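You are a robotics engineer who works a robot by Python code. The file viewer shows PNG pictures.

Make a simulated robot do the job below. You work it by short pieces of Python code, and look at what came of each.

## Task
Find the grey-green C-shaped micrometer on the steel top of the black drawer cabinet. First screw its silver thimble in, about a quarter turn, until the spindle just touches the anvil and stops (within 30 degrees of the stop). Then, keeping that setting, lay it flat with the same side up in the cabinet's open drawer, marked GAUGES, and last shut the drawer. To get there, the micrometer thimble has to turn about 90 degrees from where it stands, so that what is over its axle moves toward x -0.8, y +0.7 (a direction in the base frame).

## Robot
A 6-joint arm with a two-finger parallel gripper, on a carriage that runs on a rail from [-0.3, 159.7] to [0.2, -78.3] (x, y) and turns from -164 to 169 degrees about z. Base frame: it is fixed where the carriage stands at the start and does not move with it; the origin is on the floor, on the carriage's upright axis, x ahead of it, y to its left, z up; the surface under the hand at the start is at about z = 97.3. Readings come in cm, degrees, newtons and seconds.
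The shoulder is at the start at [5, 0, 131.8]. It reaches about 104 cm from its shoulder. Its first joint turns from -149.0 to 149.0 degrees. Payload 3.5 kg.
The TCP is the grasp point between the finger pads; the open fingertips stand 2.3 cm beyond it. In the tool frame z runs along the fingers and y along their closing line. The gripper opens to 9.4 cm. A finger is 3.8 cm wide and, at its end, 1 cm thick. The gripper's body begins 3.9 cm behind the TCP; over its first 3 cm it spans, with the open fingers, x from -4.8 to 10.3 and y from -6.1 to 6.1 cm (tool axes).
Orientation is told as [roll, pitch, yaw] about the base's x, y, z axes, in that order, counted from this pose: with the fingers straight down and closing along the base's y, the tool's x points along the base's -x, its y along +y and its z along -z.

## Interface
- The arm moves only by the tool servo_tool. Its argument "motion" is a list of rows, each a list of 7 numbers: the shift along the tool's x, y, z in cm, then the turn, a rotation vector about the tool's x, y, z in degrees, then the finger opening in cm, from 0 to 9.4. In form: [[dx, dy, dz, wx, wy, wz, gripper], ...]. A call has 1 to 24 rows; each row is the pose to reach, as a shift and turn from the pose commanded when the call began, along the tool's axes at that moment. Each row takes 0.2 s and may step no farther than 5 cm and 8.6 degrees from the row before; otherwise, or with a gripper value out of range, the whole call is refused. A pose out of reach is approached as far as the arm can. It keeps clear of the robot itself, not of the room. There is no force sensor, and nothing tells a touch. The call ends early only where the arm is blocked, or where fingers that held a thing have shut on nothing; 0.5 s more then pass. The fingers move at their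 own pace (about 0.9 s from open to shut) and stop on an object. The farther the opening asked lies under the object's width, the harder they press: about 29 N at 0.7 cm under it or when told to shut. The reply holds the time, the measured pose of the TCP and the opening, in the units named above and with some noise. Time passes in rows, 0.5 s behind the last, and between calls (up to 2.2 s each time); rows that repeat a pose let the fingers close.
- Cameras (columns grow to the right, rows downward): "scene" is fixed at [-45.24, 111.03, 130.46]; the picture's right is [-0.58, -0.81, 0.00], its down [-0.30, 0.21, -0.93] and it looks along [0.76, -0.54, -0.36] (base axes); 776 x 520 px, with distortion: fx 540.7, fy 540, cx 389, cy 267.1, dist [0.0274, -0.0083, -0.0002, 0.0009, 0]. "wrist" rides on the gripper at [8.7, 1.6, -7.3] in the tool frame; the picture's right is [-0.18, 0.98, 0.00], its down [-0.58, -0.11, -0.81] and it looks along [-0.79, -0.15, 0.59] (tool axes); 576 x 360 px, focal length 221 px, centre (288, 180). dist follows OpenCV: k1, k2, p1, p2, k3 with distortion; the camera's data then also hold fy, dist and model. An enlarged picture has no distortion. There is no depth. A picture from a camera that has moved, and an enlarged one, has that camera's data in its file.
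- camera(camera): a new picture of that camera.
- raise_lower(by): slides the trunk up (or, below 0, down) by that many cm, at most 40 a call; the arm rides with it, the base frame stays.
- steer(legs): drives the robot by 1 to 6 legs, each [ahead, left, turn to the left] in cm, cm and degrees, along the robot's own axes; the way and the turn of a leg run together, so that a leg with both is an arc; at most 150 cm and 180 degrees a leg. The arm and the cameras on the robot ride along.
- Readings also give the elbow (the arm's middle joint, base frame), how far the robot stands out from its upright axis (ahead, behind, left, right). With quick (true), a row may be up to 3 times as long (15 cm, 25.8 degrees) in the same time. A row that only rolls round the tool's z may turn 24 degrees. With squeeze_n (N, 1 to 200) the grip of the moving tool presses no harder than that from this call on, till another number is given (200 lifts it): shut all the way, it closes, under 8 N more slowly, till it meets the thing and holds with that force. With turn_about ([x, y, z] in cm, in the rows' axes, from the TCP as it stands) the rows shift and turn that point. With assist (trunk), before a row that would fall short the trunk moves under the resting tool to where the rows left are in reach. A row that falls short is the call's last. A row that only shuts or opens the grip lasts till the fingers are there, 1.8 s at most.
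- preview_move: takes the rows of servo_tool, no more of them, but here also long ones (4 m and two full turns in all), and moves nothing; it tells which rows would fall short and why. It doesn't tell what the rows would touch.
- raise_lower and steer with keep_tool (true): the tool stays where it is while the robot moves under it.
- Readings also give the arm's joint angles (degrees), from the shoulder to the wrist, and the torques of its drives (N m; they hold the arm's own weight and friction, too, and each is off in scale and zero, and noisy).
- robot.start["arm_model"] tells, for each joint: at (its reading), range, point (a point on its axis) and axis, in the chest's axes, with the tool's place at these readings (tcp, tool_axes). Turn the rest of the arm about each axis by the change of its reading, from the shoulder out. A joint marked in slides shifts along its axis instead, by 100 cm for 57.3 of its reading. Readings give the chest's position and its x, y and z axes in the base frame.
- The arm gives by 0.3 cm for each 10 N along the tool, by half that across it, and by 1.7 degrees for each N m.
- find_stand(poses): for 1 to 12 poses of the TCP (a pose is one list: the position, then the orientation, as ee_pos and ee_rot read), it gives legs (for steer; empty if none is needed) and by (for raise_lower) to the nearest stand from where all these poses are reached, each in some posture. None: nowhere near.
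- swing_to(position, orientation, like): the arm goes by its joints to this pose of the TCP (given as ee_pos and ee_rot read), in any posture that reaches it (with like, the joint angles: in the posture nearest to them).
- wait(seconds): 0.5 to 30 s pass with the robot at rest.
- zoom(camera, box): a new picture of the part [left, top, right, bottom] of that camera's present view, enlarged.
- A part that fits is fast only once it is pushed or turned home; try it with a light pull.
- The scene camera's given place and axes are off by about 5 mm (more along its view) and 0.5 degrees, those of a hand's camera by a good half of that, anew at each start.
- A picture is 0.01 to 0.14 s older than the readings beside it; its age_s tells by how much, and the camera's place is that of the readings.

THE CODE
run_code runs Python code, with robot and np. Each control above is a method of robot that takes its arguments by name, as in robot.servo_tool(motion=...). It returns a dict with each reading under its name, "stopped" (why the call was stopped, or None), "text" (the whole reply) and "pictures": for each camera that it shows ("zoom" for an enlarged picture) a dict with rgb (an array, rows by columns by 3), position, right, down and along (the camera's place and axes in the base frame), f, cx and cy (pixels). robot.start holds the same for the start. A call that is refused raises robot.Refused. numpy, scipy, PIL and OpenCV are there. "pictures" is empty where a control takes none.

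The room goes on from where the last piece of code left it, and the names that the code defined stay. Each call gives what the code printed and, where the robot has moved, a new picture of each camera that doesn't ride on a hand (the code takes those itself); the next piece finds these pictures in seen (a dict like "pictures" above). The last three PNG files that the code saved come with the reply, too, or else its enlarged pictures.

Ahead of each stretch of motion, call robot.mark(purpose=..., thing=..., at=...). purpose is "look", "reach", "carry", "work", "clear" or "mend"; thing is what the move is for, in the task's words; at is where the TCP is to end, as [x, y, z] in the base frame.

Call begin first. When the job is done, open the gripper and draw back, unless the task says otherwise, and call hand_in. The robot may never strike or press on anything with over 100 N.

Request:
begin()

```text
The code runs in /workdir/runs/start0.
t: 0.0
ee_pos: [57.14, 3.01, 114.57]
ee_rot: [0.0, 0.0, -0.1]
width: 9.42
joint angles: [-3.3, 0.0, 3.9, 3.1, 0.0, -90.0, 3.3]
joint torques: [0.25, 0.01, 0.0, 0.05, 0.02, -0.02, 0.01]
elbow: [46.98, 2.28, 131.96]
trunk travel left (down, up): [-84.3, 12.7]
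robot x, y, heading: [-0.22, 0.1, -0.1]
stands out: [61.9, 28.7, 180.7, 99.3]
chest position: [0.02, 0.02, 131.78]
chest axes: [[1.0, 0.0, 0.0], [0.0, 1.0, 0.0], [0.0, 0.0, 1.0]]
at 0 s; pictures: scene
```

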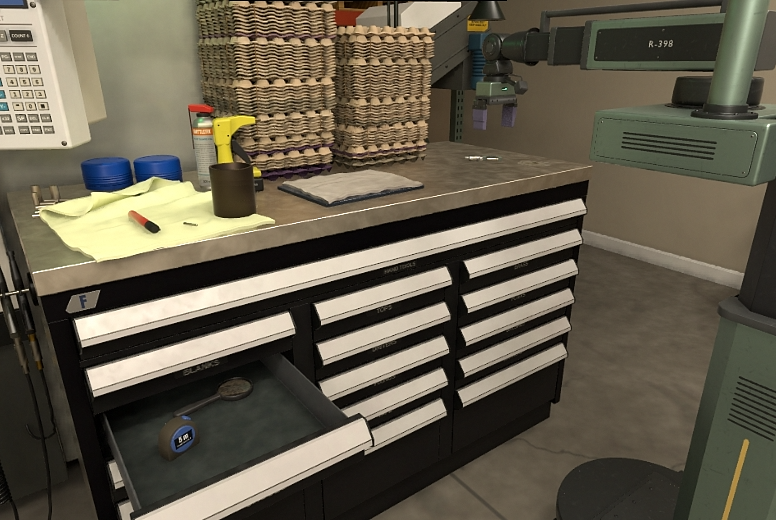

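```python
import json
from PIL import Image
print({k:v for k,v in robot.start.items() if k not in ('pictures',)})
r=robot.zoom(camera="scene", box=[440,130,530,190])
Image.fromarray(r['pictures']['zoom']['rgb']).save('z1.png')
print({k:v for k,v in r['pictures']['zoom'].items() if k!='rgb'})
w=robot.camera(camera="wrist")
print(w['text'])
print({k:v for k,v in w['pictures']['wrist'].items() if k!='rgb'})
Image.fromarray(w['pictures']['wrist']['rgb']).save('w1.png')
r2=robot.zoom(camera="scene", box=[60,300,400,520])
Image.fromarray(r2['pictures']['zoom']['rgb']).save('z2.png')
```

```text
{'stopped': None, 'text': 't: 0.0\nee_pos: [57.14, 3.01, 114.57]\nee_rot: [0.0, 0.0, -0.1]\nwidth: 9.42\njoint angles: [-3.3, 0.0, 3.9, 3.1, 0.0, -90.0, 3.3]\njoint torques: [0.25, 0.01, 0.0, 0.05, 0.02, -0.02, 0.01]\nelbow: [46.98, 2.28, 131.96]\ntrunk travel left (down, up): [-84.3, 12.7]\nrobot x, y, heading: [-0.22, 0.1, -0.1]\nstands out: [61.9, 28.7, 180.7, 99.3]\nchest position: [0.02, 0.02, 131.78]\nchest axes: [[1.0, 0.0, 0.0], [0.0, 1.0, 0.0], [0.0, 0.0, 1.0]]', 't': 0.0, 'ee_pos': [57.14, 3.01, 114.57], 'ee_rot': [0.0, 0.0, -0.1], 'width': 9.42, 'joint angles': [-3.3, 0.0, 3.9, 3.1, 0.0, -90.0, 3.3], 'joint torques': [0.25, 0.01, 0.0, 0.05, 0.02, -0.02, 0.01], 'elbow': [46.98, 2.28, 131.96], 'trunk travel left (down, up)': [-84.3, 12.7], 'robot x, y, heading': [-0.22, 0.1, -0.1], 'stands out': [61.9, 28.7, 180.7, 99.3], 'chest position': [0.02, 0.02, 131.78], 'chest axes': [[1.0, 0.0, 0.0], [0.0, 1.0, 0.0], [0.0, 0.0, 1.0]], 'arm_model': {'at': [-3.26, 0.0, 3.94, 3.07, 0.0, -90.0, 3.26], 'range': [[-147.0, 147.0], [0.0, 0.0], [0.0, 14.0], [0.0, 14.0], [-164.0, 164.0], [-115.0, 115.0], [-172.0, 172.0]], 'point': [[5.0, 0.0, -11.0], [5.0, 0.0, 0.0], [39.81, 1.98, 0.0], [47.16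, 2.4, 0.0], [47.16, 2.4, 0.0], [57.15, 2.97, 0.0], [57.15, 2.97, -6.5]], 'axis': [[0.0, 0.0, -1.0], [0.0, 0.0, 0.0], [0.9984, 0.0569, 0.0], [0.9984, 0.0569, 0.0], [0.9984, 0.0569, 0.0], [0.0569, -0.9984, 0.0], [0.0, 0.0, -1.0]], 'slides': [False, False, True, True, False, False, False], 'tcp': [57.14, 2.97, -17.2], 'tool_axes': [[-1.0, 0.0, 0.0], [0.0, 1.0, 0.0], [0.0, 0.0, -1.0]]}}
{'position': array([-45.24, 111.03, 130.46]), 'right': array([-0.5798, -0.8147,  0.    ]), 'down': array([-0.296 ,  0.2107, -0.9316]), 'along': array([ 0.759 , -0.5402, -0.3634]), 'f': 4678.9, 'cx': -440.2, 'cy': 1185.1, 'age_s': 0.094}
taken
{'position': array([ 48.48,   4.83, 121.79]), 'right': array([ 1.843e-01,  9.829e-01, -4.000e-04]), 'down': array([ 0.5824, -0.1088,  0.8056]), 'along': array([ 0.7917, -0.1486, -0.5924]), 'f': 221.4, 'cx': 288.0, 'cy': 180.0, 'age_s': 0.045}
at 0 s; pictures: z1.png, w1.png, z2.png
```

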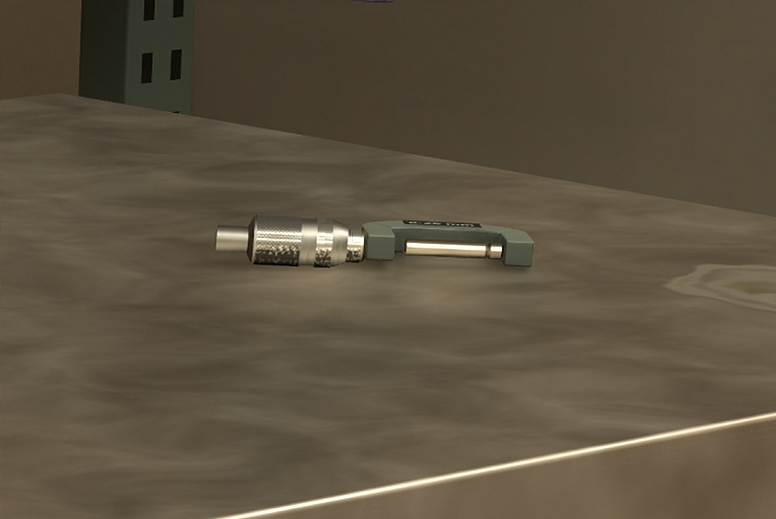

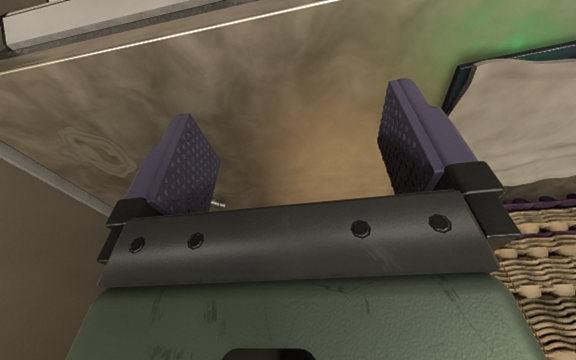

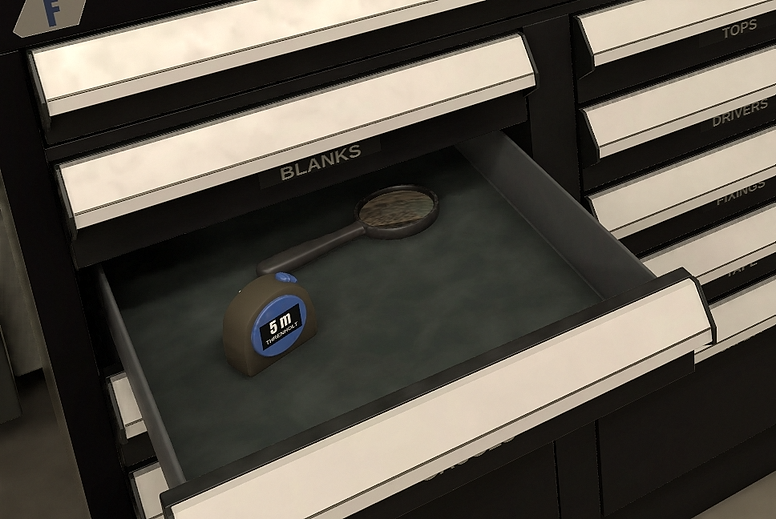

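```python
import cv2
from scipy.spatial.transform import Rotation as Rot
def ray(p,u,v):
    if 'dist' in p and p.get('dist') is not None:
        K=np.array([[p['f'],0,p['cx']],[0,p.get('fy',p['f']),p['cy']],[0,0,1]])
        x,y=cv2.undistortPoints(np.array([[[u,v]]],float),K,np.array(p['dist']))[0,0]
    else:
        x=(u-p['cx'])/p['f']; y=(v-p['cy'])/p['f']
    d=np.array(p['along'])+x*np.array(p['right'])+y*np.array(p['down'])
    return np.array(p['position'],float), d/np.linalg.norm(d)
def hit(p,u,v,z):
    o,d=ray(p,u,v); return o+d*(z-o[2])/d[2]
def proj(p,X):
    X=np.array(X,float)-np.array(p['position'])
    x=X@p['right']/(X@p['along']); y=X@p['down']/(X@p['along'])
    return np.array([p['cx']+p['f']*x,p['cy']+p['f']*y])
Z1=r['pictures']['zoom']; W1=w['pictures']['wrist']; Z2=r2['pictures']['zoom']
for n,(u,v) in dict(ratchet_end=(217,238),th_start=(250,240),th_end=(345,244),frame=(365,245),anvil=(490,250),end=(533,250)).items():
    print(n,hit(Z1,u,v,98.2).round(2), hit(Z1,u,v,97.9).round(2))
r3=robot.zoom(camera="scene", box=[460,145,506,171])
Z3=r3['pictures']['zoom']
Image.fromarray(Z3['rgb']).save('z3.png')
r4=robot.zoom(camera="wrist", box=[180,175,270,230])
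Z4=r4['pictures']['zoom']
Image.fromarray(Z4['rgb']).save('z4.png')
r5=robot.zoom(camera="scene", box=[420,10,600,180])
Z5=r5['pictures']['zoom']
Image.fromarray(Z5['rgb']).save('z5.png')
print({k:v for k,v in robot.start['pictures']['scene'].items() if k!='rgb'})
```

```text
ratchet_end [ 90.84 -17.64  98.2 ] [ 92.11 -18.83  97.9 ]
th_start [ 89.76 -18.39  98.2 ] [ 91.01 -19.59  97.9 ]
th_end [ 86.94 -20.8   98.2 ] [ 88.17 -22.02  97.9 ]
frame [ 86.33 -21.28  98.2 ] [ 87.55 -22.51  97.9 ]
anvil [ 82.71 -24.46  98.2 ] [ 83.9  -25.72  97.9 ]
end [ 81.74 -25.82  98.2 ] [ 82.92 -27.09  97.9 ]
{'position': array([-45.24, 111.03, 130.46]), 'right': array([-0.5798, -0.8147,  0.    ]), 'down': array([-0.296 ,  0.2107, -0.9316]), 'along': array([ 0.759 , -0.5402, -0.3634]), 'f': 540.7, 'cx': 389.0, 'cy': 267.1, 'fy': 540.0, 'dist': array([ 0.0274, -0.0083, -0.0002,  0.0009,  0.    ]), 'model': 'radial', 'age_s': 0.094}
at 0 s; pictures: z3.png, z4.png, z5.png
```

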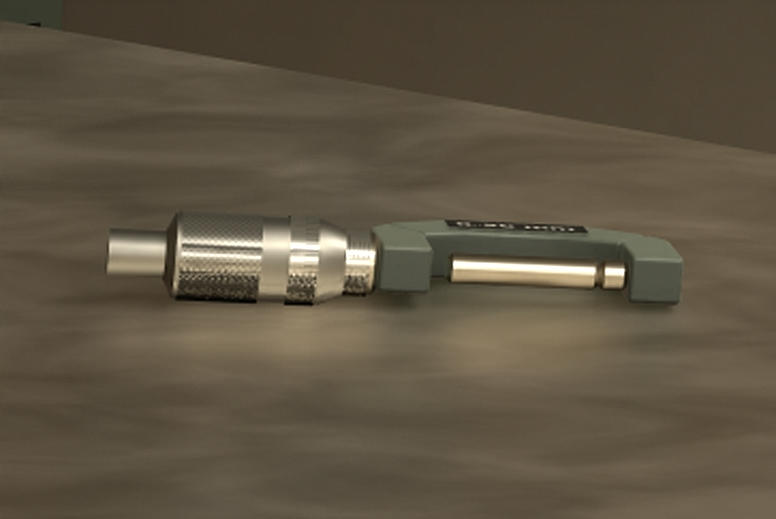

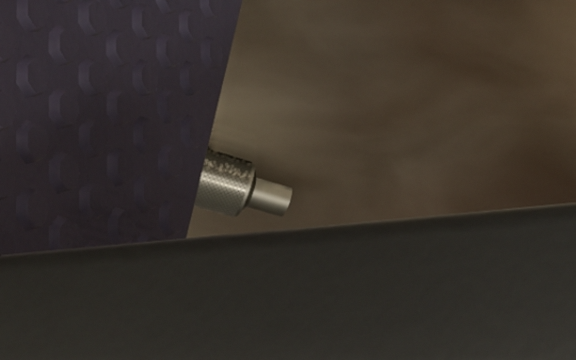

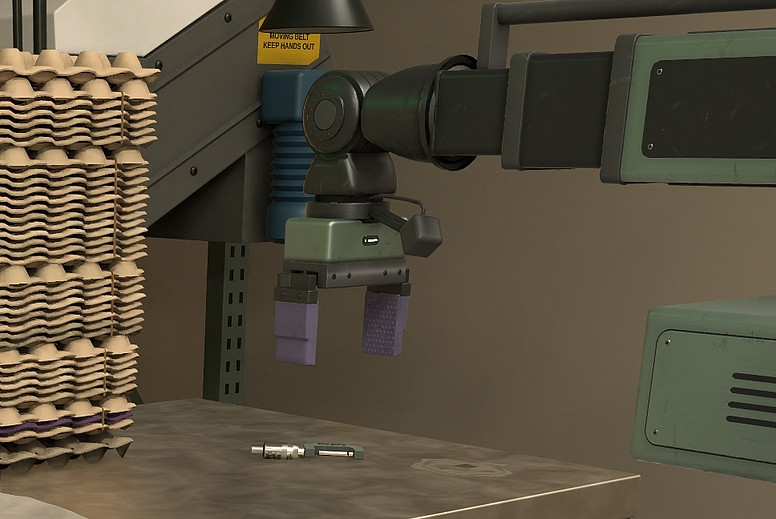

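```python
def tri(rays):
    A=np.zeros((3,3));b=np.zeros(3)
    for o,d in rays:
        M=np.eye(3)-np.outer(d,d);A+=M;b+=M@o
    X=np.linalg.solve(A,b)
    return X,[np.linalg.norm(np.cross(X-o,d)) for o,d in rays]
print(tri([ray(Z3,107,252),ray(Z4,289,202)]))
print(hit(Z4,289,202,98.2),hit(Z4,252,194,98.2),hit(Z4,200,178,98.2))
S0=robot.start['pictures']['scene']
for n,(u,v) in dict(fl=(33,272),fr=(591,166),br=(448,141),bl=(8,193)).items():
    print(n,hit(S0,u,v,97.3).round(1))
for (u,v) in [(0,73),(335,0),(0,142),(105,213)]:
    print(hit(W1,u,v,97.3).round(1))
```

```text
(array([ 88.09365502, -15.98256949,  98.22178875]), [np.float64(0.8969884564082538), np.float64(0.8969884564082233)])
[ 86.74429341 -16.03448696  98.2       ] [ 86.01828208 -17.02235154  98.2       ] [ 84.73644909 -18.24133815  98.2       ]
fl [ 56.  110.5  97.3]
fr [ 59.3 -43.   97.3]
br [128.1 -42.6  97.3]
bl [123.2 111.   97.3]
[ 55.2 -29.5  97.3]
[55.5  7.7 97.3]
[ 63.6 -42.4  97.3]
[ 86.2 -45.9  97.3]
at 0 s; pictures: none, as the robot has not moved
```

```python
R0=np.array([[-1,0,0],[0,1,0],[0,0,-1.]])
def Rof(rpy): return Rot.from_euler('xyz',rpy,degrees=True).as_matrix()@R0
def rpyof(R): return Rot.from_matrix(R@R0.T).as_euler('xyz',degrees=True)
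def row(p0,Ra,p,R,g):
    d=Ra.T@(np.array(p)-p0); wv=Rot.from_matrix(Ra.T@R).as_rotvec(degrees=True)
    return [float(x) for x in (*d,*wv,g)]
cp=np.array([57.14,3.0,114.58]); cR=Rof([0,0,0])
print(robot.preview_move(motion=[[0,0,3,0,0,0,9.4],[0,0,6,0,0,0,9.4],[0,0,10,0,0,0,9.4],[0,0,14,0,0,0,9.4]])['text'])
print(robot.preview_move(motion=[row(cp,cR,[82,-22,110],Rof([0,0,48.8]),7),row(cp,cR,[82,-22,100],Rof([0,0,48.8]),7)])['text'])
print(robot.find_stand(poses=[[82,-22,100,0,0,48.8]])['text'])
print(robot.find_stand(poses=[[40,78,65,0,0,48.8]])['text'])
r6=robot.zoom(camera="scene", box=[520,0,776,260]); Z6=r6['pictures']['zoom']
Image.fromarray(Z6['rgb']).save('z6.png')
r7=robot.zoom(camera="scene", box=[230,300,400,470]); Z7=r7['pictures']['zoom']
Image.fromarray(Z7['rgb']).save('z7.png')
r8=robot.zoom(camera="scene", box=[20,260,280,520]); Z8=r8['pictures']['zoom']
Image.fromarray(Z8['rgb']).save('z8.png')
```

```text
would fall short: row 1, 2, 3, 4 (row 1: the arm can't take that pose from this posture; short by 3.0 cm and 0.0 degrees; no clear posture reaches the last pose from here; with assist the robot looks for a place from which the rows are in reach)
would fall short: row 1, 2 (row 1: the arm can't take that pose from this posture; short by 34.5 cm and 48.0 degrees; no clear posture reaches the last pose from here; with assist the robot looks for a place from which the rows are in reach)
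legs: None
by: None
legs: None
by: None
at 0 s; pictures: scene, z6.png, z7.png, z8.png
```

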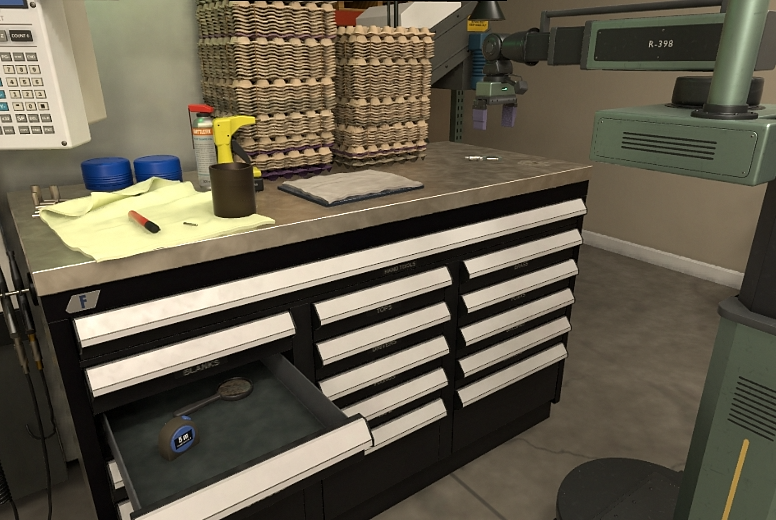

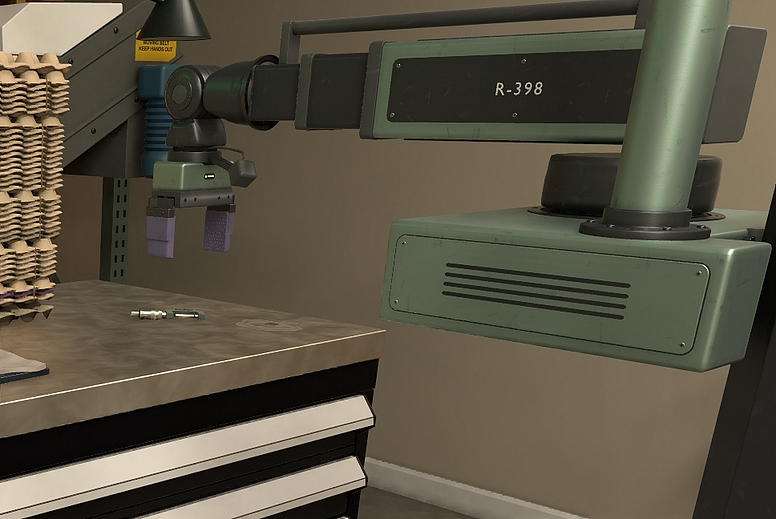

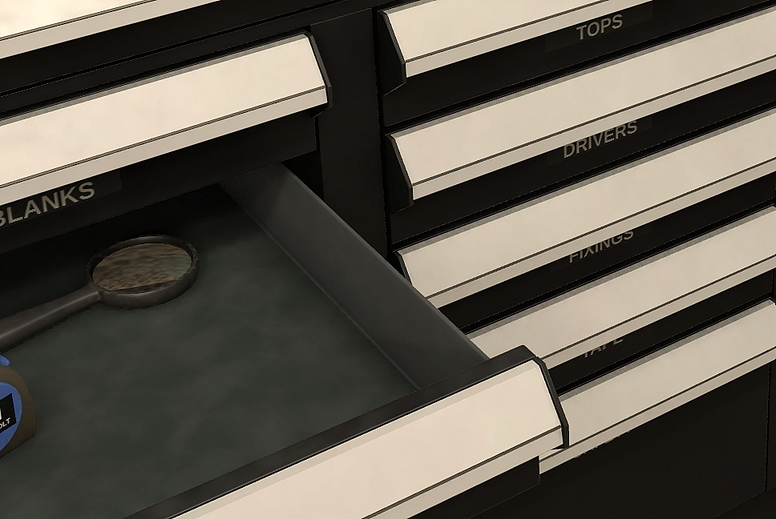

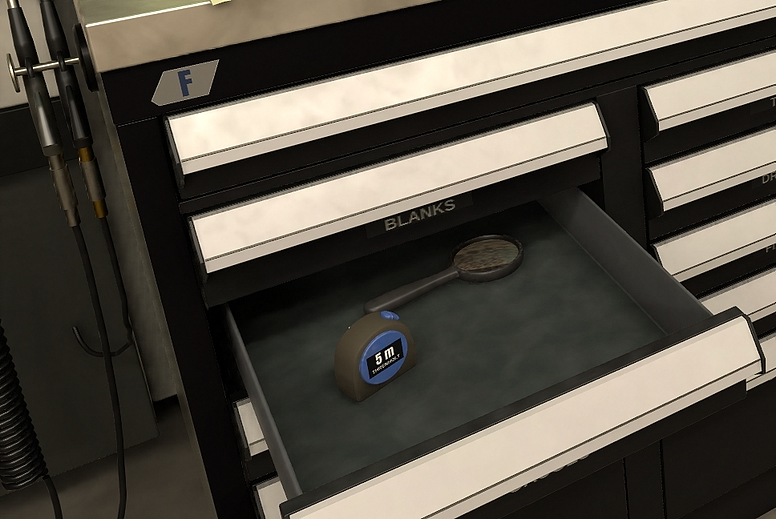

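```python
for m in ([[0,0,0,0,0,0,9.4]],[[0,0,0.2,0,0,0,9.4]],[[0,0,0.5,0,0,0,9.4]],[[0,0,1,0,0,0,9.4]],[[0,0,-1,0,0,0,9.4]],[[-3,0,0,0,0,0,9.4]],
          [row(cp,cR,[82,-22,114.58],Rof([0,0,48.8]),7)],
          [row(cp,cR,[82,-22,114.58],Rof([0,0,-131.2]),7)],
          [row(cp,cR,[40,78,114.58],Rof([0,0,48.8]),7)],
          [row(cp,cR,[82,-22,114.58],Rof([20,0,48.8]),7)],
          [row(cp,cR,[82,-22,114.58+17.2*(1-np.cos(np.radians(20)))],Rof([20,0,48.8]),7)],
          ):
    o=robot.preview_move(motion=m)
    print(np.round(m,2), o['text'])
print(o.keys())
print(robot.find_stand(poses=[[82,-22,114.58,0,0,48.8]])['text'])
print(robot.find_stand(poses=[[82,-22,104.58,0,0,48.8]])['text'])
print([x for x in dir(robot) if not x.startswith('_')])
```

```text
[[0.  0.  0.  0.  0.  0.  9.4]] every row is in reach
[[0.  0.  0.2 0.  0.  0.  9.4]] every row is in reach
[[0.  0.  0.5 0.  0.  0.  9.4]] would fall short: row 1 (row 1: the arm can't take that pose from this posture; short by 0.5 cm and 0.0 degrees; no clear posture reaches the last pose from here; with assist the robot looks for a place from which the rows are in reach)
[[0.  0.  1.  0.  0.  0.  9.4]] would fall short: row 1 (row 1: the arm can't take that pose from this posture; short by 1.0 cm and 0.0 degrees; no clear posture reaches the last pose from here; with assist the robot looks for a place from which the rows are in reach)
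[[ 0.   0.  -1.   0.   0.   0.   9.4]] would fall short: row 1 (row 1: the arm can't take that pose from this posture; short by 1.0 cm and 0.0 degrees; no clear posture reaches the last pose from here; with assist the robot looks for a place from which the rows are in reach)
[[-3.   0.   0.   0.   0.   0.   9.4]] every row is in reach
[[-24.86 -25.     0.     0.     0.   -48.8    7.  ]] every row is in reach
[[-24.86 -25.     0.     0.     0.   131.2    7.  ]] every row is in reach
[[ 17.14  75.     0.     0.     0.   -48.8    7.  ]] every row is in reach
[[-24.86 -25.     0.   -18.77   8.52 -48.29   7.  ]] would fall short: row 1 (row 1: the arm can't take that pose from this posture; short by 18.7 cm and 28.0 degrees; no clear posture reaches the last pose from here; with assist the robot looks for a place from which the rows are in reach)
[[-24.86 -25.    -1.04 -18.77   8.52 -48.29   7.  ]] every row is in reach
dict_keys(['stopped', 'text', 'every row is in reach', 'pictures'])
legs: [[0.03, -14.81, 0.0]]
by: 0.0
legs: [[0.03, -14.81, 0.0]]
by: -10.0
['Refused', 'start']
at 0 s; pictures: scene
```

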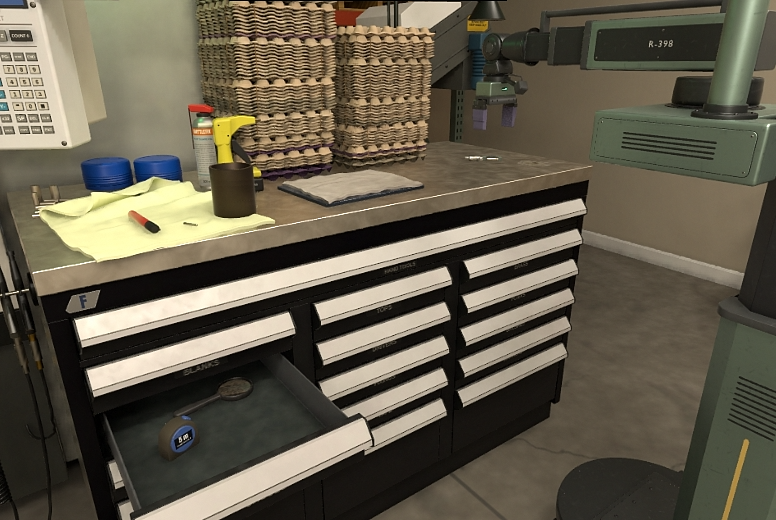

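```python
from scipy.spatial.transform import Slerp
cg=9.4
def plan(p,R,g,n=None,vmax=4.5,wmax=7.5):
    p=np.array(p,float)
    ang=np.degrees(Rot.from_matrix(cR.T@R).magnitude()); dist=np.linalg.norm(p-cp)
    if n is None: n=int(max(2,np.ceil(1.5*dist/vmax),np.ceil(1.5*ang/wmax)))
    sl=Slerp([0,1],Rot.from_matrix([cR,R]))
    rows=[]
    for i in range(1,n+1):
        t=i/n; s=t*t*(3-2*t)
        rows.append(row(cp,cR,cp+(p-cp)*s,sl(s).as_matrix(),cg+(g-cg)*s))
    return rows
def move(p,R,g,n=None,**kw):
    global cp,cR,cg
    rows=plan(p,R,g,n)
    o=robot.servo_tool(motion=rows,**kw)
    cp=np.array(p,float);cR=R;cg=g
    print(o['text']); return o
def lift(by):
    global cp
    o=robot.raise_lower(by=by); cp=cp+np.array([0,0,by]); print(o['text']); return o
def shot(cam,name,box=None):
    if box is None: p=robot.camera(camera=cam)['pictures'][cam]
    else: p=robot.zoom(camera=cam,box=[int(b) for b in box])['pictures']['zoom']
    if name: Image.fromarray(p['rgb']).save(name)
    return p
robot.mark(purpose="reach",thing="micrometer",at=[82.3,-23.4,99.8])
o=move([82.3,-23.4,114.58],Rof([0,0,48.8]),7.5)
W2=shot('wrist','w2.png')
print({k:v for k,v in W2.items() if k!='rgb'})
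W2z=shot('wrist','w2z.png',[220,0,380,100])
Z9=shot('scene','z9.png',[430,90,550,175])
```

```text
t: 3.0
ee_pos: [82.43, -23.46, 114.7]
ee_rot: [0.0, -0.1, 48.9]
width: 7.6
joint angles: [16.9, 0.0, 12.1, 11.3, 0.0, -89.9, -65.7]
joint torques: [0.01, 0.02, -0.39, -0.4, -0.05, 0.08, 0.04]
elbow: [72.82, -20.26, 131.82]
joints allow a turn about the tool's z of: [230.0, -100.0]
trunk travel left (down, up): [-84.3, 12.7]
robot x, y, heading: [-0.22, 0.1, -0.1]
stands out: [87.8, 28.7, 180.7, 99.3]
chest position: [0.03, 0.01, 131.78]
chest axes: [[1.0, 0.0, -0.0001], [0.0, 1.0, 0.0001], [0.0001, -0.0001, 1.0]]
{'position': array([ 75.36, -28.8 , 121.71]), 'right': array([-6.187e-01,  7.856e-01, -6.000e-04]), 'down': array([0.4638, 0.3659, 0.8068]), 'along': array([ 0.6341,  0.4989, -0.5908]), 'f': 221.4, 'cx': 288.0, 'cy': 180.0, 'age_s': 0.023}
at 3 s; pictures: scene, w2.png, w2z.png, z9.png
```

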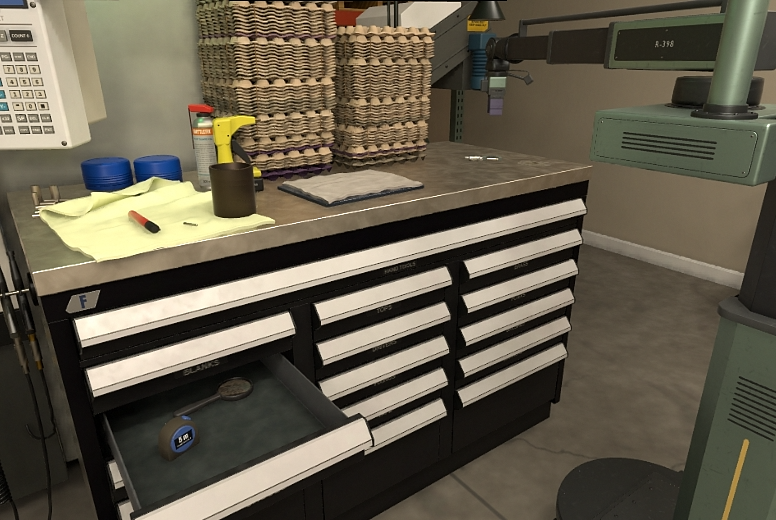

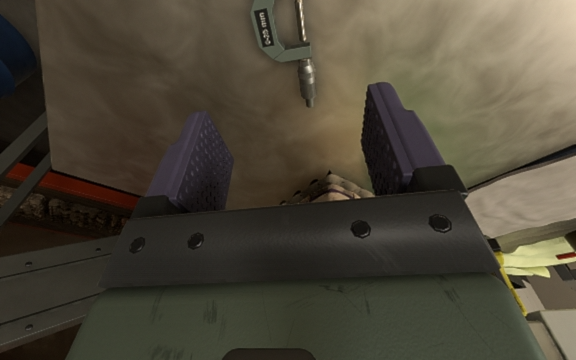

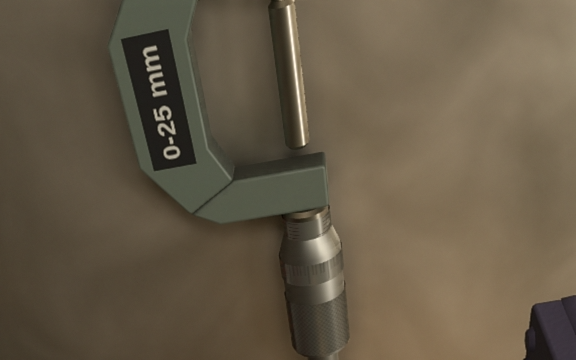

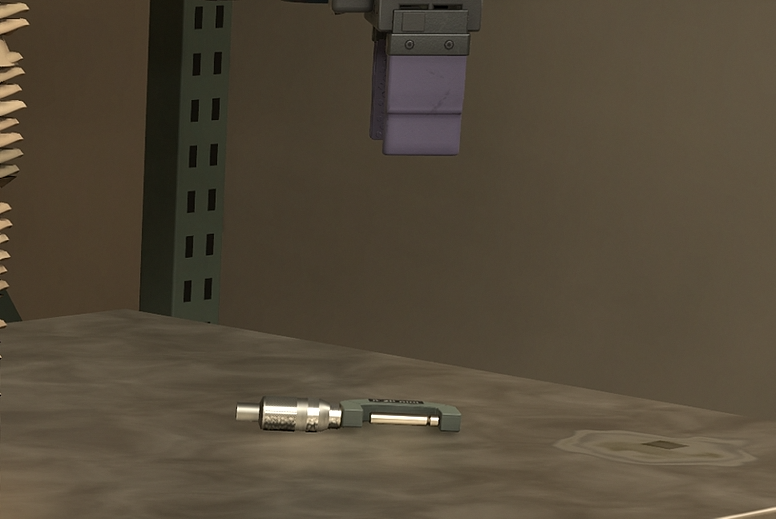

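```python
def ortho(p,center,ex,ey,z,half=(8,5),s=60,name=None,grid=True):
    us=np.arange(-half[0]*s,half[0]*s)/s; vs=np.arange(-half[1]*s,half[1]*s)/s
    U,V=np.meshgrid(us,vs)
    X=np.array([center[0],center[1],z])+U[...,None]*ex+V[...,None]*ey-np.array(p['position'])
    d=X@p['along']
    mx=(p['cx']+p['f']*(X@p['right'])/d-0.5).astype(np.float32); my=(p['cy']+p['f']*(X@p['down'])/d-0.5).astype(np.float32)
    im=cv2.remap(p['rgb'],mx,my,cv2.INTER_CUBIC).copy()
    if grid:
        ov=im.copy()
        for k in range(-half[0],half[0]+1):
            cv2.line(ov,(int((k+half[0])*s),0),(int((k+half[0])*s),im.shape[0]),(0,255,255) if k else (255,0,0),1)
            cv2.putText(im,str(k),(int((k+half[0])*s)+2,12),0,0.4,(255,255,0),1)
        for k in range(-half[1],half[1]+1):
            cv2.line(ov,(0,int((k+half[1])*s)),(im.shape[1],int((k+half[1])*s)),(0,255,255) if k else (255,0,0),1)
            cv2.putText(im,str(k),(2,int((k+half[1])*s)-2),0,0.4,(255,255,0),1)
        im=cv2.addWeighted(im,0.75,ov,0.25,0)
    if name: Image.fromarray(im).save(name)
    return im
W2y=shot('wrist',None,[200,0,392,120])
ortho(W2y,cp,cR[:,0],cR[:,1],98.7,name='o1.png')
ortho(W2y,cp,cR[:,0],cR[:,1],98.2,name='o2.png')
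for sx in (-1.9,1.9):
    X=cp+cR@np.array([sx,4.8,2.3]); print(proj(Z9,X))
print(Z9['f'])
print(tri([ray(W2,310.5,105.5),ray(Z4,289,202)]))
W2x=shot('wrist','w2x.png',[270,50,366,110])
```

```text
[412.13201753 166.94751202]
[486.48056739 167.72531878]
3310.6
(array([ 86.86487888, -16.19413079,  98.01983705]), [np.float64(0.10923168779136902), np.float64(0.10923168779137249)])
at 3 s; pictures: o1.png, o2.png, w2x.png
```

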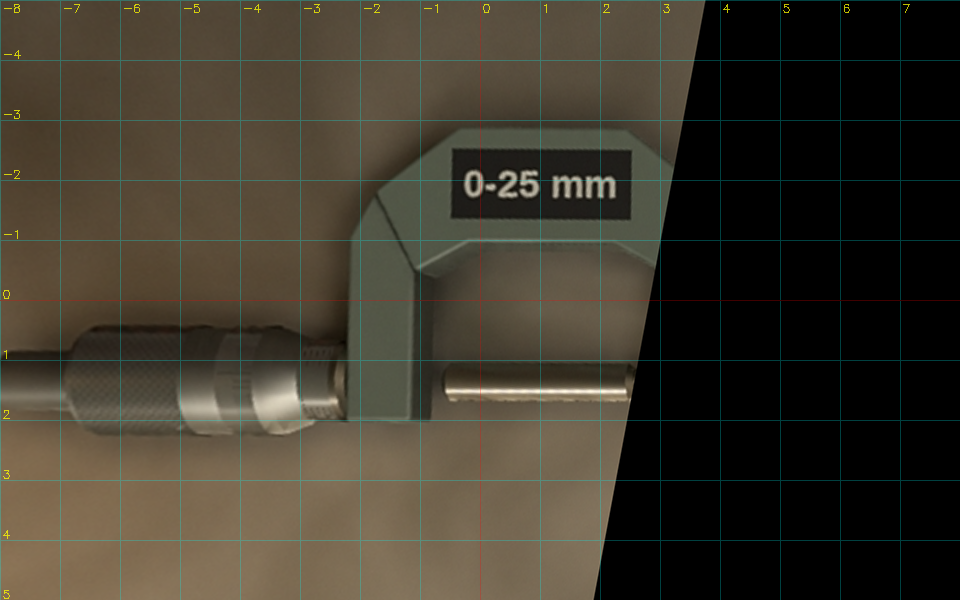

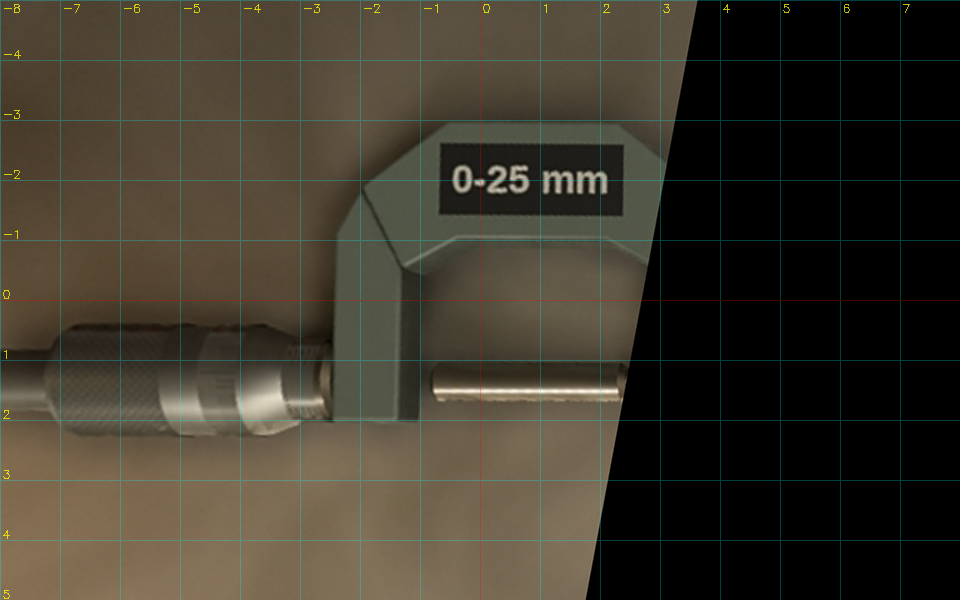

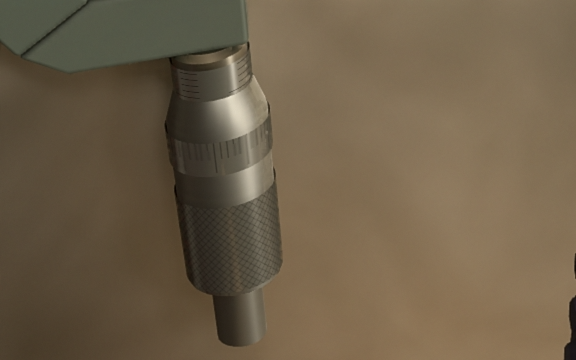

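```python
def hitplane(p,u,v,P,n):
    o,d=ray(p,u,v); return o+d*((np.array(P)-o)@n)/(d@n)
ZF=shot('scene','zf.png',[474,92,520,123])
ty=cR[:,1]
def tl(X): return (cR.T@(X-cp)).round(2)
print('finger', tl(hitplane(Z9,384,155,cp+4.8*ty,ty)), tl(hitplane(Z9,458.5,155.5,cp+4.8*ty,ty)))
for n,(u,v,y) in dict(b1_tl=(381,246,2.0),b1_tr=(431,247,2.0),b1_bl=(380,291,2.0),b1_br=(430,292,2.0),b2_tl=(633,257,2.0),b2_tr=(682,258,2.0),b2_br=(681,305,2.0),ring_top=(303,215,1.35),ring_bot=(300,305,1.35),kn_top=(185,211,1.35),kn_bot=(182,301,1.35),back_top=(500,222,-2.9)).items():
    print(n, tl(hitplane(Z3,u,v,cp+y*ty,ty)))
def avg(cam,box,n=6):
    ps=[shot(cam,None,box) for _ in range(n)]
    p=dict(ps[0]); p['rgb']=np.mean([q['rgb'].astype(float) for q in ps],0).round().astype(np.uint8)
    for k in ('position','right','down','along'): p[k]=np.mean([q[k] for q in ps],0)
    return p
ZT0=avg('scene',[463,149,487,165]); Image.fromarray(ZT0['rgb']).save('zt0.png')
WT0=avg('wrist',[284,56,332,86]); Image.fromarray(WT0['rgb']).save('wt0.png')
print(WT0['position'])
```

```text
finger [-3.37  4.8   1.73] [0.43 4.8  1.71]
b1_tl [-4.45  2.   15.36]
b1_tr [-3.4   2.   15.36]
b1_bl [-4.41  2.   16.3 ]
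b1_br [-3.36  2.   16.31]
b2_tl [ 0.83  2.   15.49]
b2_tr [ 1.85  2.   15.5 ]
b2_br [ 1.9   2.   16.49]
ring_top [-6.08  1.35 14.84]
ring_bot [-6.03  1.35 16.75]
kn_top [-8.57  1.35 14.8 ]
kn_bot [-8.53  1.35 16.71]
back_top [-1.59 -2.9  15.63]
[ 75.36 -28.8  121.71]
at 3 s; pictures: zf.png, zt0.png, wt0.png
```

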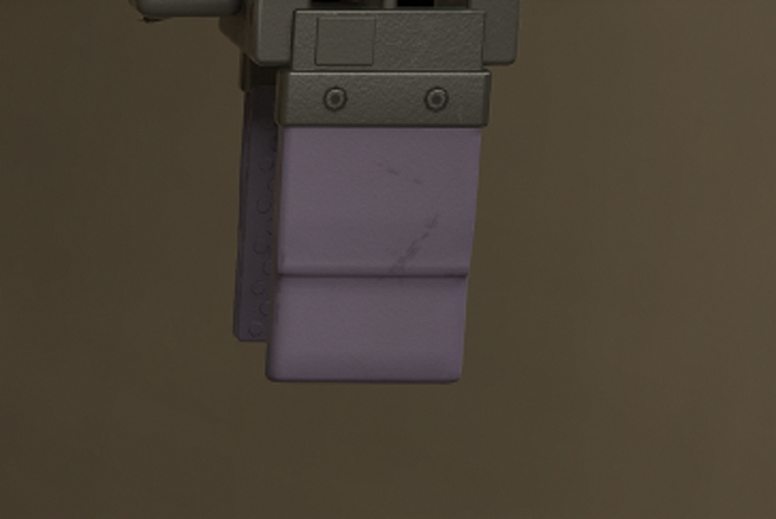

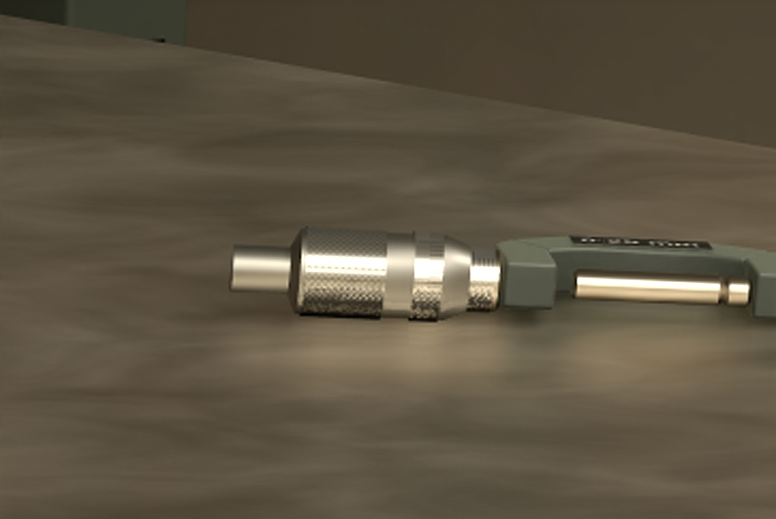

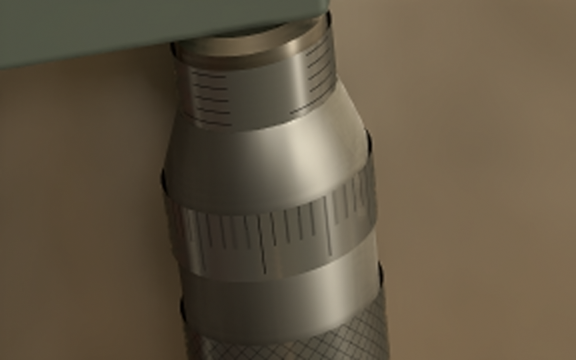

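```python
WL=avg('wrist',[140,100,284,190],3); WR=avg('wrist',[320,70,464,160],3)
for P,name,sg in ((WL,'wl.png',-1),(WR,'wr.png',1)):
    im=cv2.resize(P['rgb'],None,fx=2,fy=2,interpolation=cv2.INTER_CUBIC)
    im=np.clip(im.astype(float)*1.6,0,255).astype(np.uint8)
    for sx in (-1.9,1.9):
        for yy in (3.78,4.78):
            q=proj(P,cp+cR@np.array([sx,sg*yy,2.3])); print(name,sx,sg*yy,(2*q).round(1))
            cv2.circle(im,(int(2*q[0]),int(2*q[1])),4,(255,0,0),-1)
    Image.fromarray(im).save(name)
```

```text
wl.png -1.9 -3.78 [773.8 531.6]
wl.png -1.9 -4.78 [660.9 545.5]
wl.png 1.9 -3.78 [562.9 170.2]
wl.png 1.9 -4.78 [424.  192.2]
wr.png -1.9 3.78 [266.9 656.5]
wr.png -1.9 4.78 [401.9 639.8]
wr.png 1.9 3.78 [299.  224.1]
wr.png 1.9 4.78 [473.5 196.5]
at 3 s; pictures: wl.png, wr.png
```

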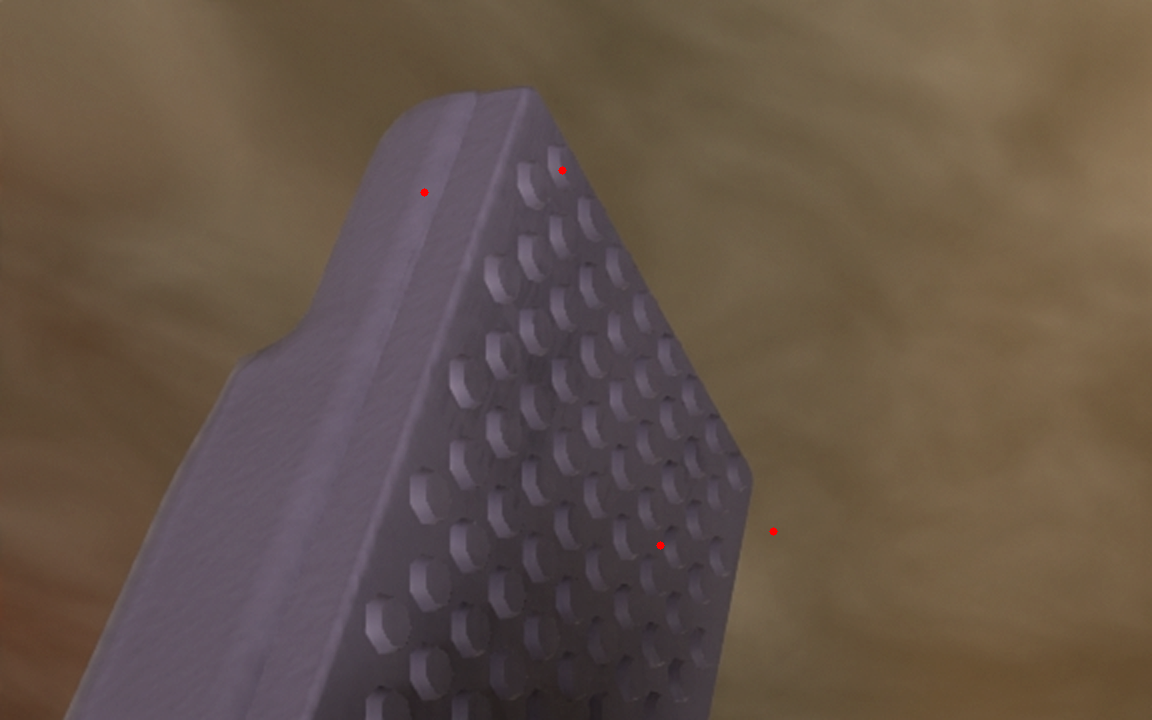

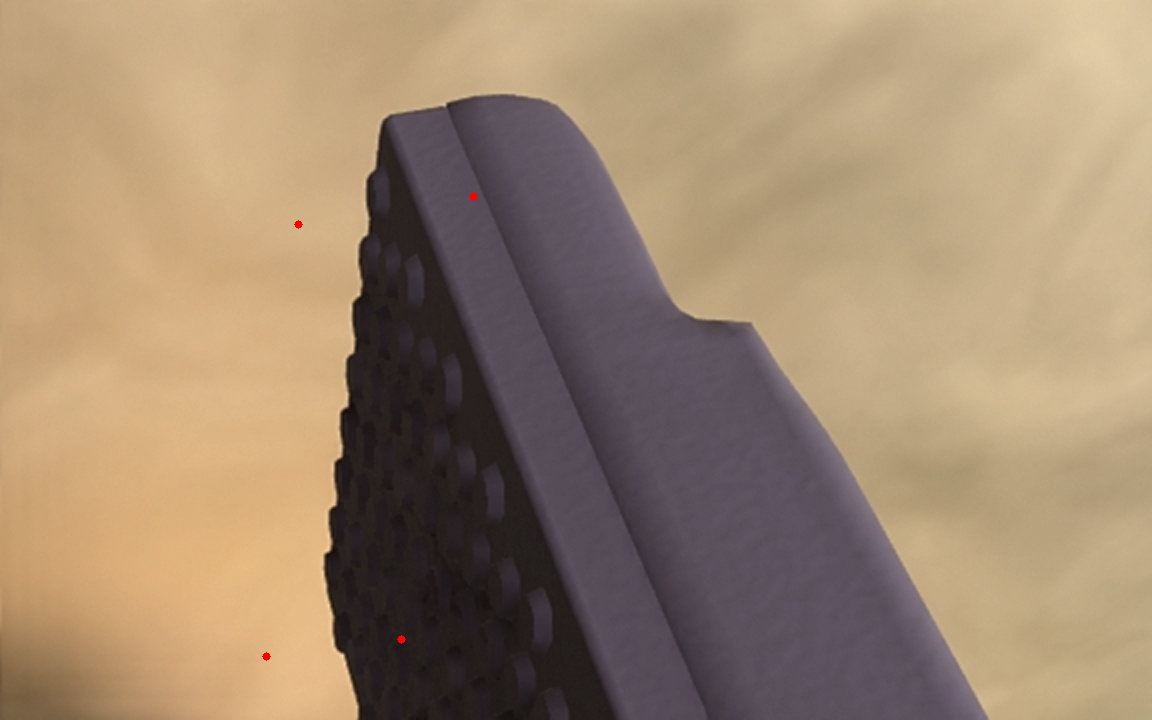

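```python
from scipy.optimize import least_squares
obs=[(WL,(1.87,-1,2.3),(530,86)),(WL,(-1.87,-1,2.3),(753,472)),(WR,(1.87,1,2.3),(384,117)),(WR,(-1.87,1,2.3),(331,600))]
def corr(P,x,R):
    q=dict(P); dR=Rot.from_rotvec(R@np.radians(x[3:6])).as_matrix()
    q['position']=np.array(P['position'])+R@x[:3]
    for k in ('right','down','along'): q[k]=dR@np.array(P[k])
    return q
def res(x):
    e=[]
    for P,X,uv in obs:
        X=np.array(X,float); X[1]*=x[6]
        e+=list((2*proj(corr(P,x,cR),cp+cR@X)-uv)/4)
    return np.r_[e,x[:3]/0.35,x[3:6]/0.3,(x[6]-3.87)/0.1]
s=least_squares(res,np.r_[np.zeros(6),3.85]); print(s.x.round(3),s.fun.round(2))
xw=s.x
Wc=corr(W2y,xw,cR)
CAMT=dict(position=cR.T@(Wc['position']-cp),right=cR.T@Wc['right'],down=cR.T@Wc['down'],along=cR.T@Wc['along'])
print(CAMT)
def wcam(P,p=None,R=None):
    p=cp if p is None else p; R=cR if R is None else R
    q=dict(P); q['position']=p+R@CAMT['position']
    for k in ('right','down','along'): q[k]=R@CAMT[k]
    return q
ortho(wcam(W2y),cp,cR[:,0],cR[:,1],98.55,name='o1.png');
print(tri([ray(wcam(W2),310.5,105.5),ray(wcam(Z4,np.array([57.14,3,114.58]),Rof([0,0,0])),289,202)]))
```

```text
[-0.734 -0.242  0.134  0.342 -0.008 -0.193  3.897] [ 0.01 -0.15  0.12  1.25  0.15  0.53 -0.35 -1.57 -2.1  -0.69  0.38  1.14
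 -0.03 -0.64  0.27]
{'position': array([ 7.90068885,  1.4223874 , -6.99646813]), 'right': array([-0.18024691,  0.98357868,  0.00643773]), 'down': array([-0.58104362, -0.10118041, -0.80750871]), 'along': array([-0.79364393, -0.14932833,  0.58979574])}
(array([ 87.23589075, -16.22805054,  98.44294771]), [np.float64(0.006561619117541032), np.float64(0.006561619117553075)])
at 3 s; pictures: o1.png
```

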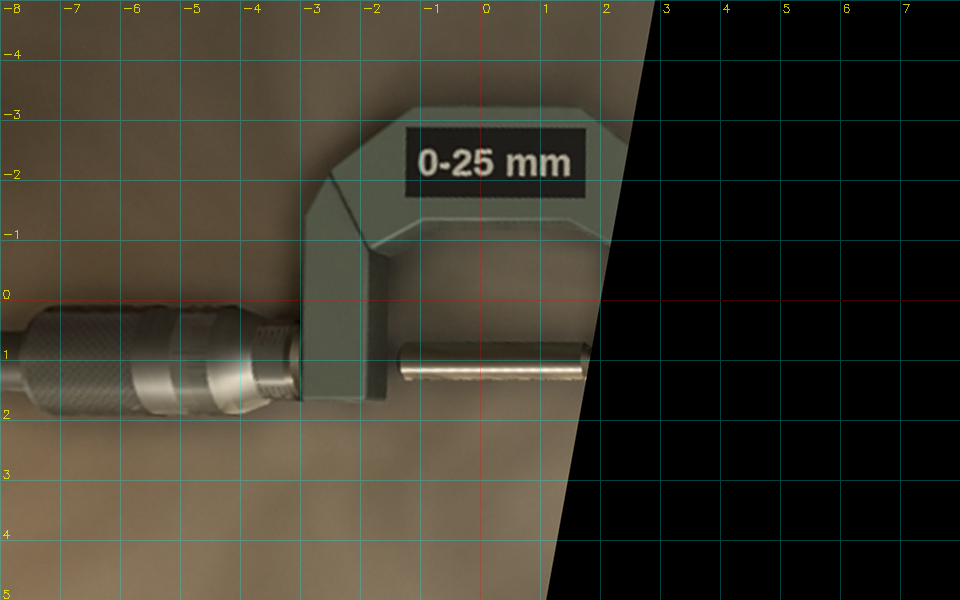

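```python
tgt=cp+cR@np.array([-1.05,-0.8,0])
robot.mark(purpose="reach",thing="micrometer",at=[float(tgt[0]),float(tgt[1]),99.95])
o=move(tgt,cR,6.8,n=2)
o=lift(-14.63)
W3=shot('wrist','w3.png')
Z10=shot('scene','z10.png',[456,135,516,175])
ortho(wcam(shot('wrist',None,[144,30,432,210])),cp,cR[:,0],cR[:,1],98.55,name='o1.png');
```

```text
t: 3.9
ee_pos: [83.53, -23.11, 114.71]
ee_rot: [-0.1, 0.0, 48.9]
width: 6.82
joint angles: [16.4, 0.0, 12.4, 11.6, 0.0, -89.9, -65.2]
joint torques: [0.73, 0.01, -0.19, -0.22, 0.02, 0.07, -0.04]
elbow: [73.86, -20.14, 131.72]
joints allow a turn about the tool's z of: [230.0, -100.0]
trunk travel left (down, up): [-84.3, 12.7]
robot x, y, heading: [-0.22, 0.1, -0.1]
stands out: [89.0, 28.7, 180.7, 99.3]
chest position: [0.02, 0.02, 131.78]
chest axes: [[1.0, 0.0, 0.0], [0.0, 1.0, 0.0], [0.0, 0.0, 1.0]]
t: 6.0
ee_pos: [83.77, -23.12, 100.03]
ee_rot: [-0.1, -0.1, 48.9]
width: 6.82
joint angles: [16.5, 0.0, 12.4, 11.6, 0.0, -89.9, -65.3]
joint torques: [-0.12, 0.02, -0.13, 0.33, -0.01, 0.04, -0.01]
elbow: [73.93, -20.5, 117.06]
trunk travel left (down, up): [-69.7, 27.3]
robot x, y, heading: [-0.22, 0.1, -0.1]
stands out: [89.0, 28.7, 180.7, 99.3]
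chest position: [0.12, 0.03, 117.07]
chest axes: [[1.0, 0.0, 0.0], [0.0, 1.0, 0.0], [0.0, 0.0, 1.0]]
at 6 s; pictures: scene, w3.png, z10.png, o1.png
```

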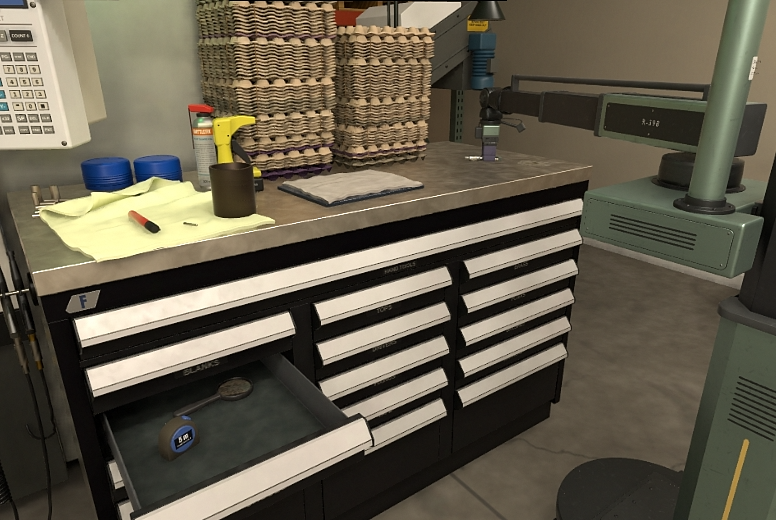

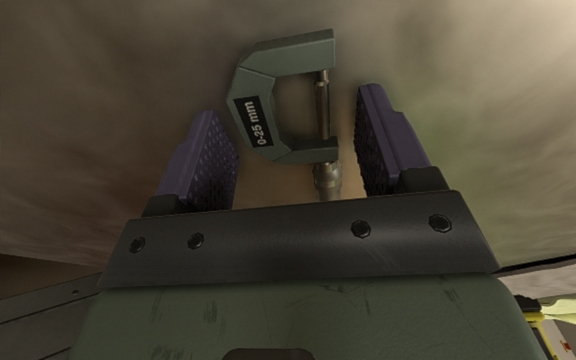

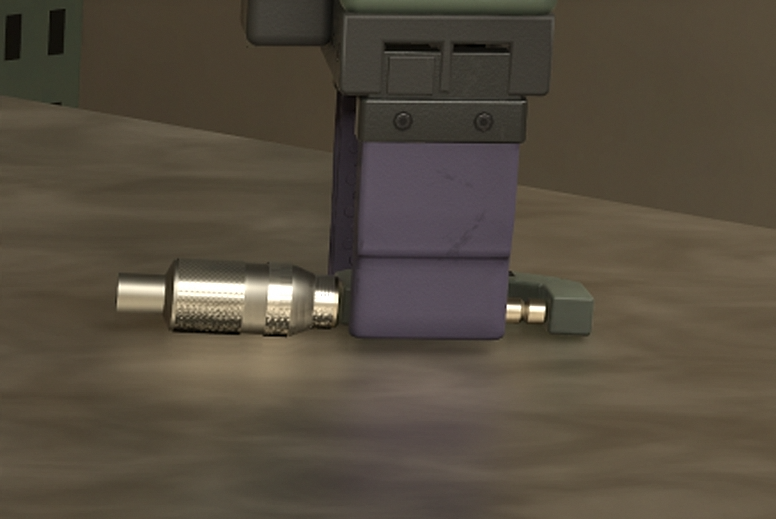

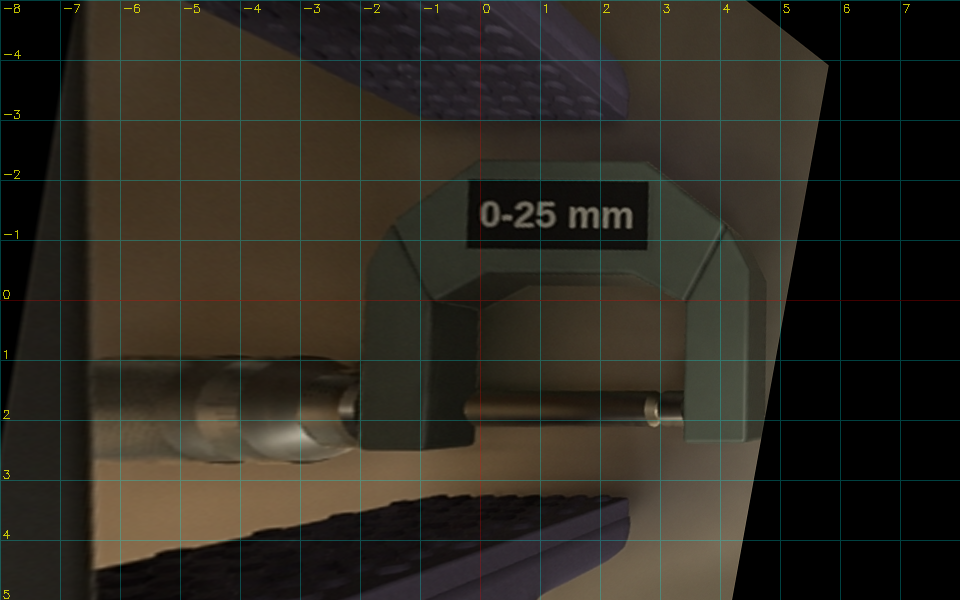

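```python
def enh(P,name,gain=1.8,s=1.5):
    im=np.clip(P['rgb'].astype(float)*gain,0,255).astype(np.uint8)
    Image.fromarray(cv2.resize(im,None,fx=s,fy=s,interpolation=cv2.INTER_CUBIC)).save(name)
TB=[296,158,360,198]
WT1=avg('wrist',TB,8); enh(WT1,'wt1.png')
robot.mark(purpose="reach",thing="micrometer",at=[float(x) for x in cp])
o=robot.servo_tool(motion=[[0,0,0,0,0,0,4.0]]); cg=4.0; print(o['text'])
WT2=avg('wrist',TB,8)
im=np.clip(np.hstack([WT1['rgb'],WT2['rgb']]).astype(float)*1.8,0,255).astype(np.uint8); Image.fromarray(im).save('wt2.png')
Z11=shot('scene','z11.png',[456,135,516,175])
W4=shot('wrist',None,[144,30,432,210])
ortho(wcam(W4),cp,cR[:,0],cR[:,1],98.55,name='o1.png');
```

```text
t: 6.8
ee_pos: [83.75, -23.14, 100.05]
ee_rot: [0.0, -0.2, 48.9]
width: 4.94
joint angles: [16.5, 0.0, 12.4, 11.6, 0.1, -89.9, -65.3]
joint torques: [-0.49, 0.03, 0.11, -0.02, 0.06, -0.03, 0.03]
elbow: [74.08, -20.54, 117.32]
joints allow a turn about the tool's z of: [230.0, -100.0]
trunk travel left (down, up): [-69.7, 27.3]
robot x, y, heading: [-0.22, 0.1, -0.1]
stands out: [88.9, 28.7, 180.7, 99.3]
chest position: [0.1, 0.03, 117.08]
chest axes: [[1.0, -0.0001, 0.0001], [0.0001, 1.0, 0.0], [-0.0001, 0.0, 1.0]]
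at 7 s; pictures: scene, wt2.png, z11.png, o1.png
```

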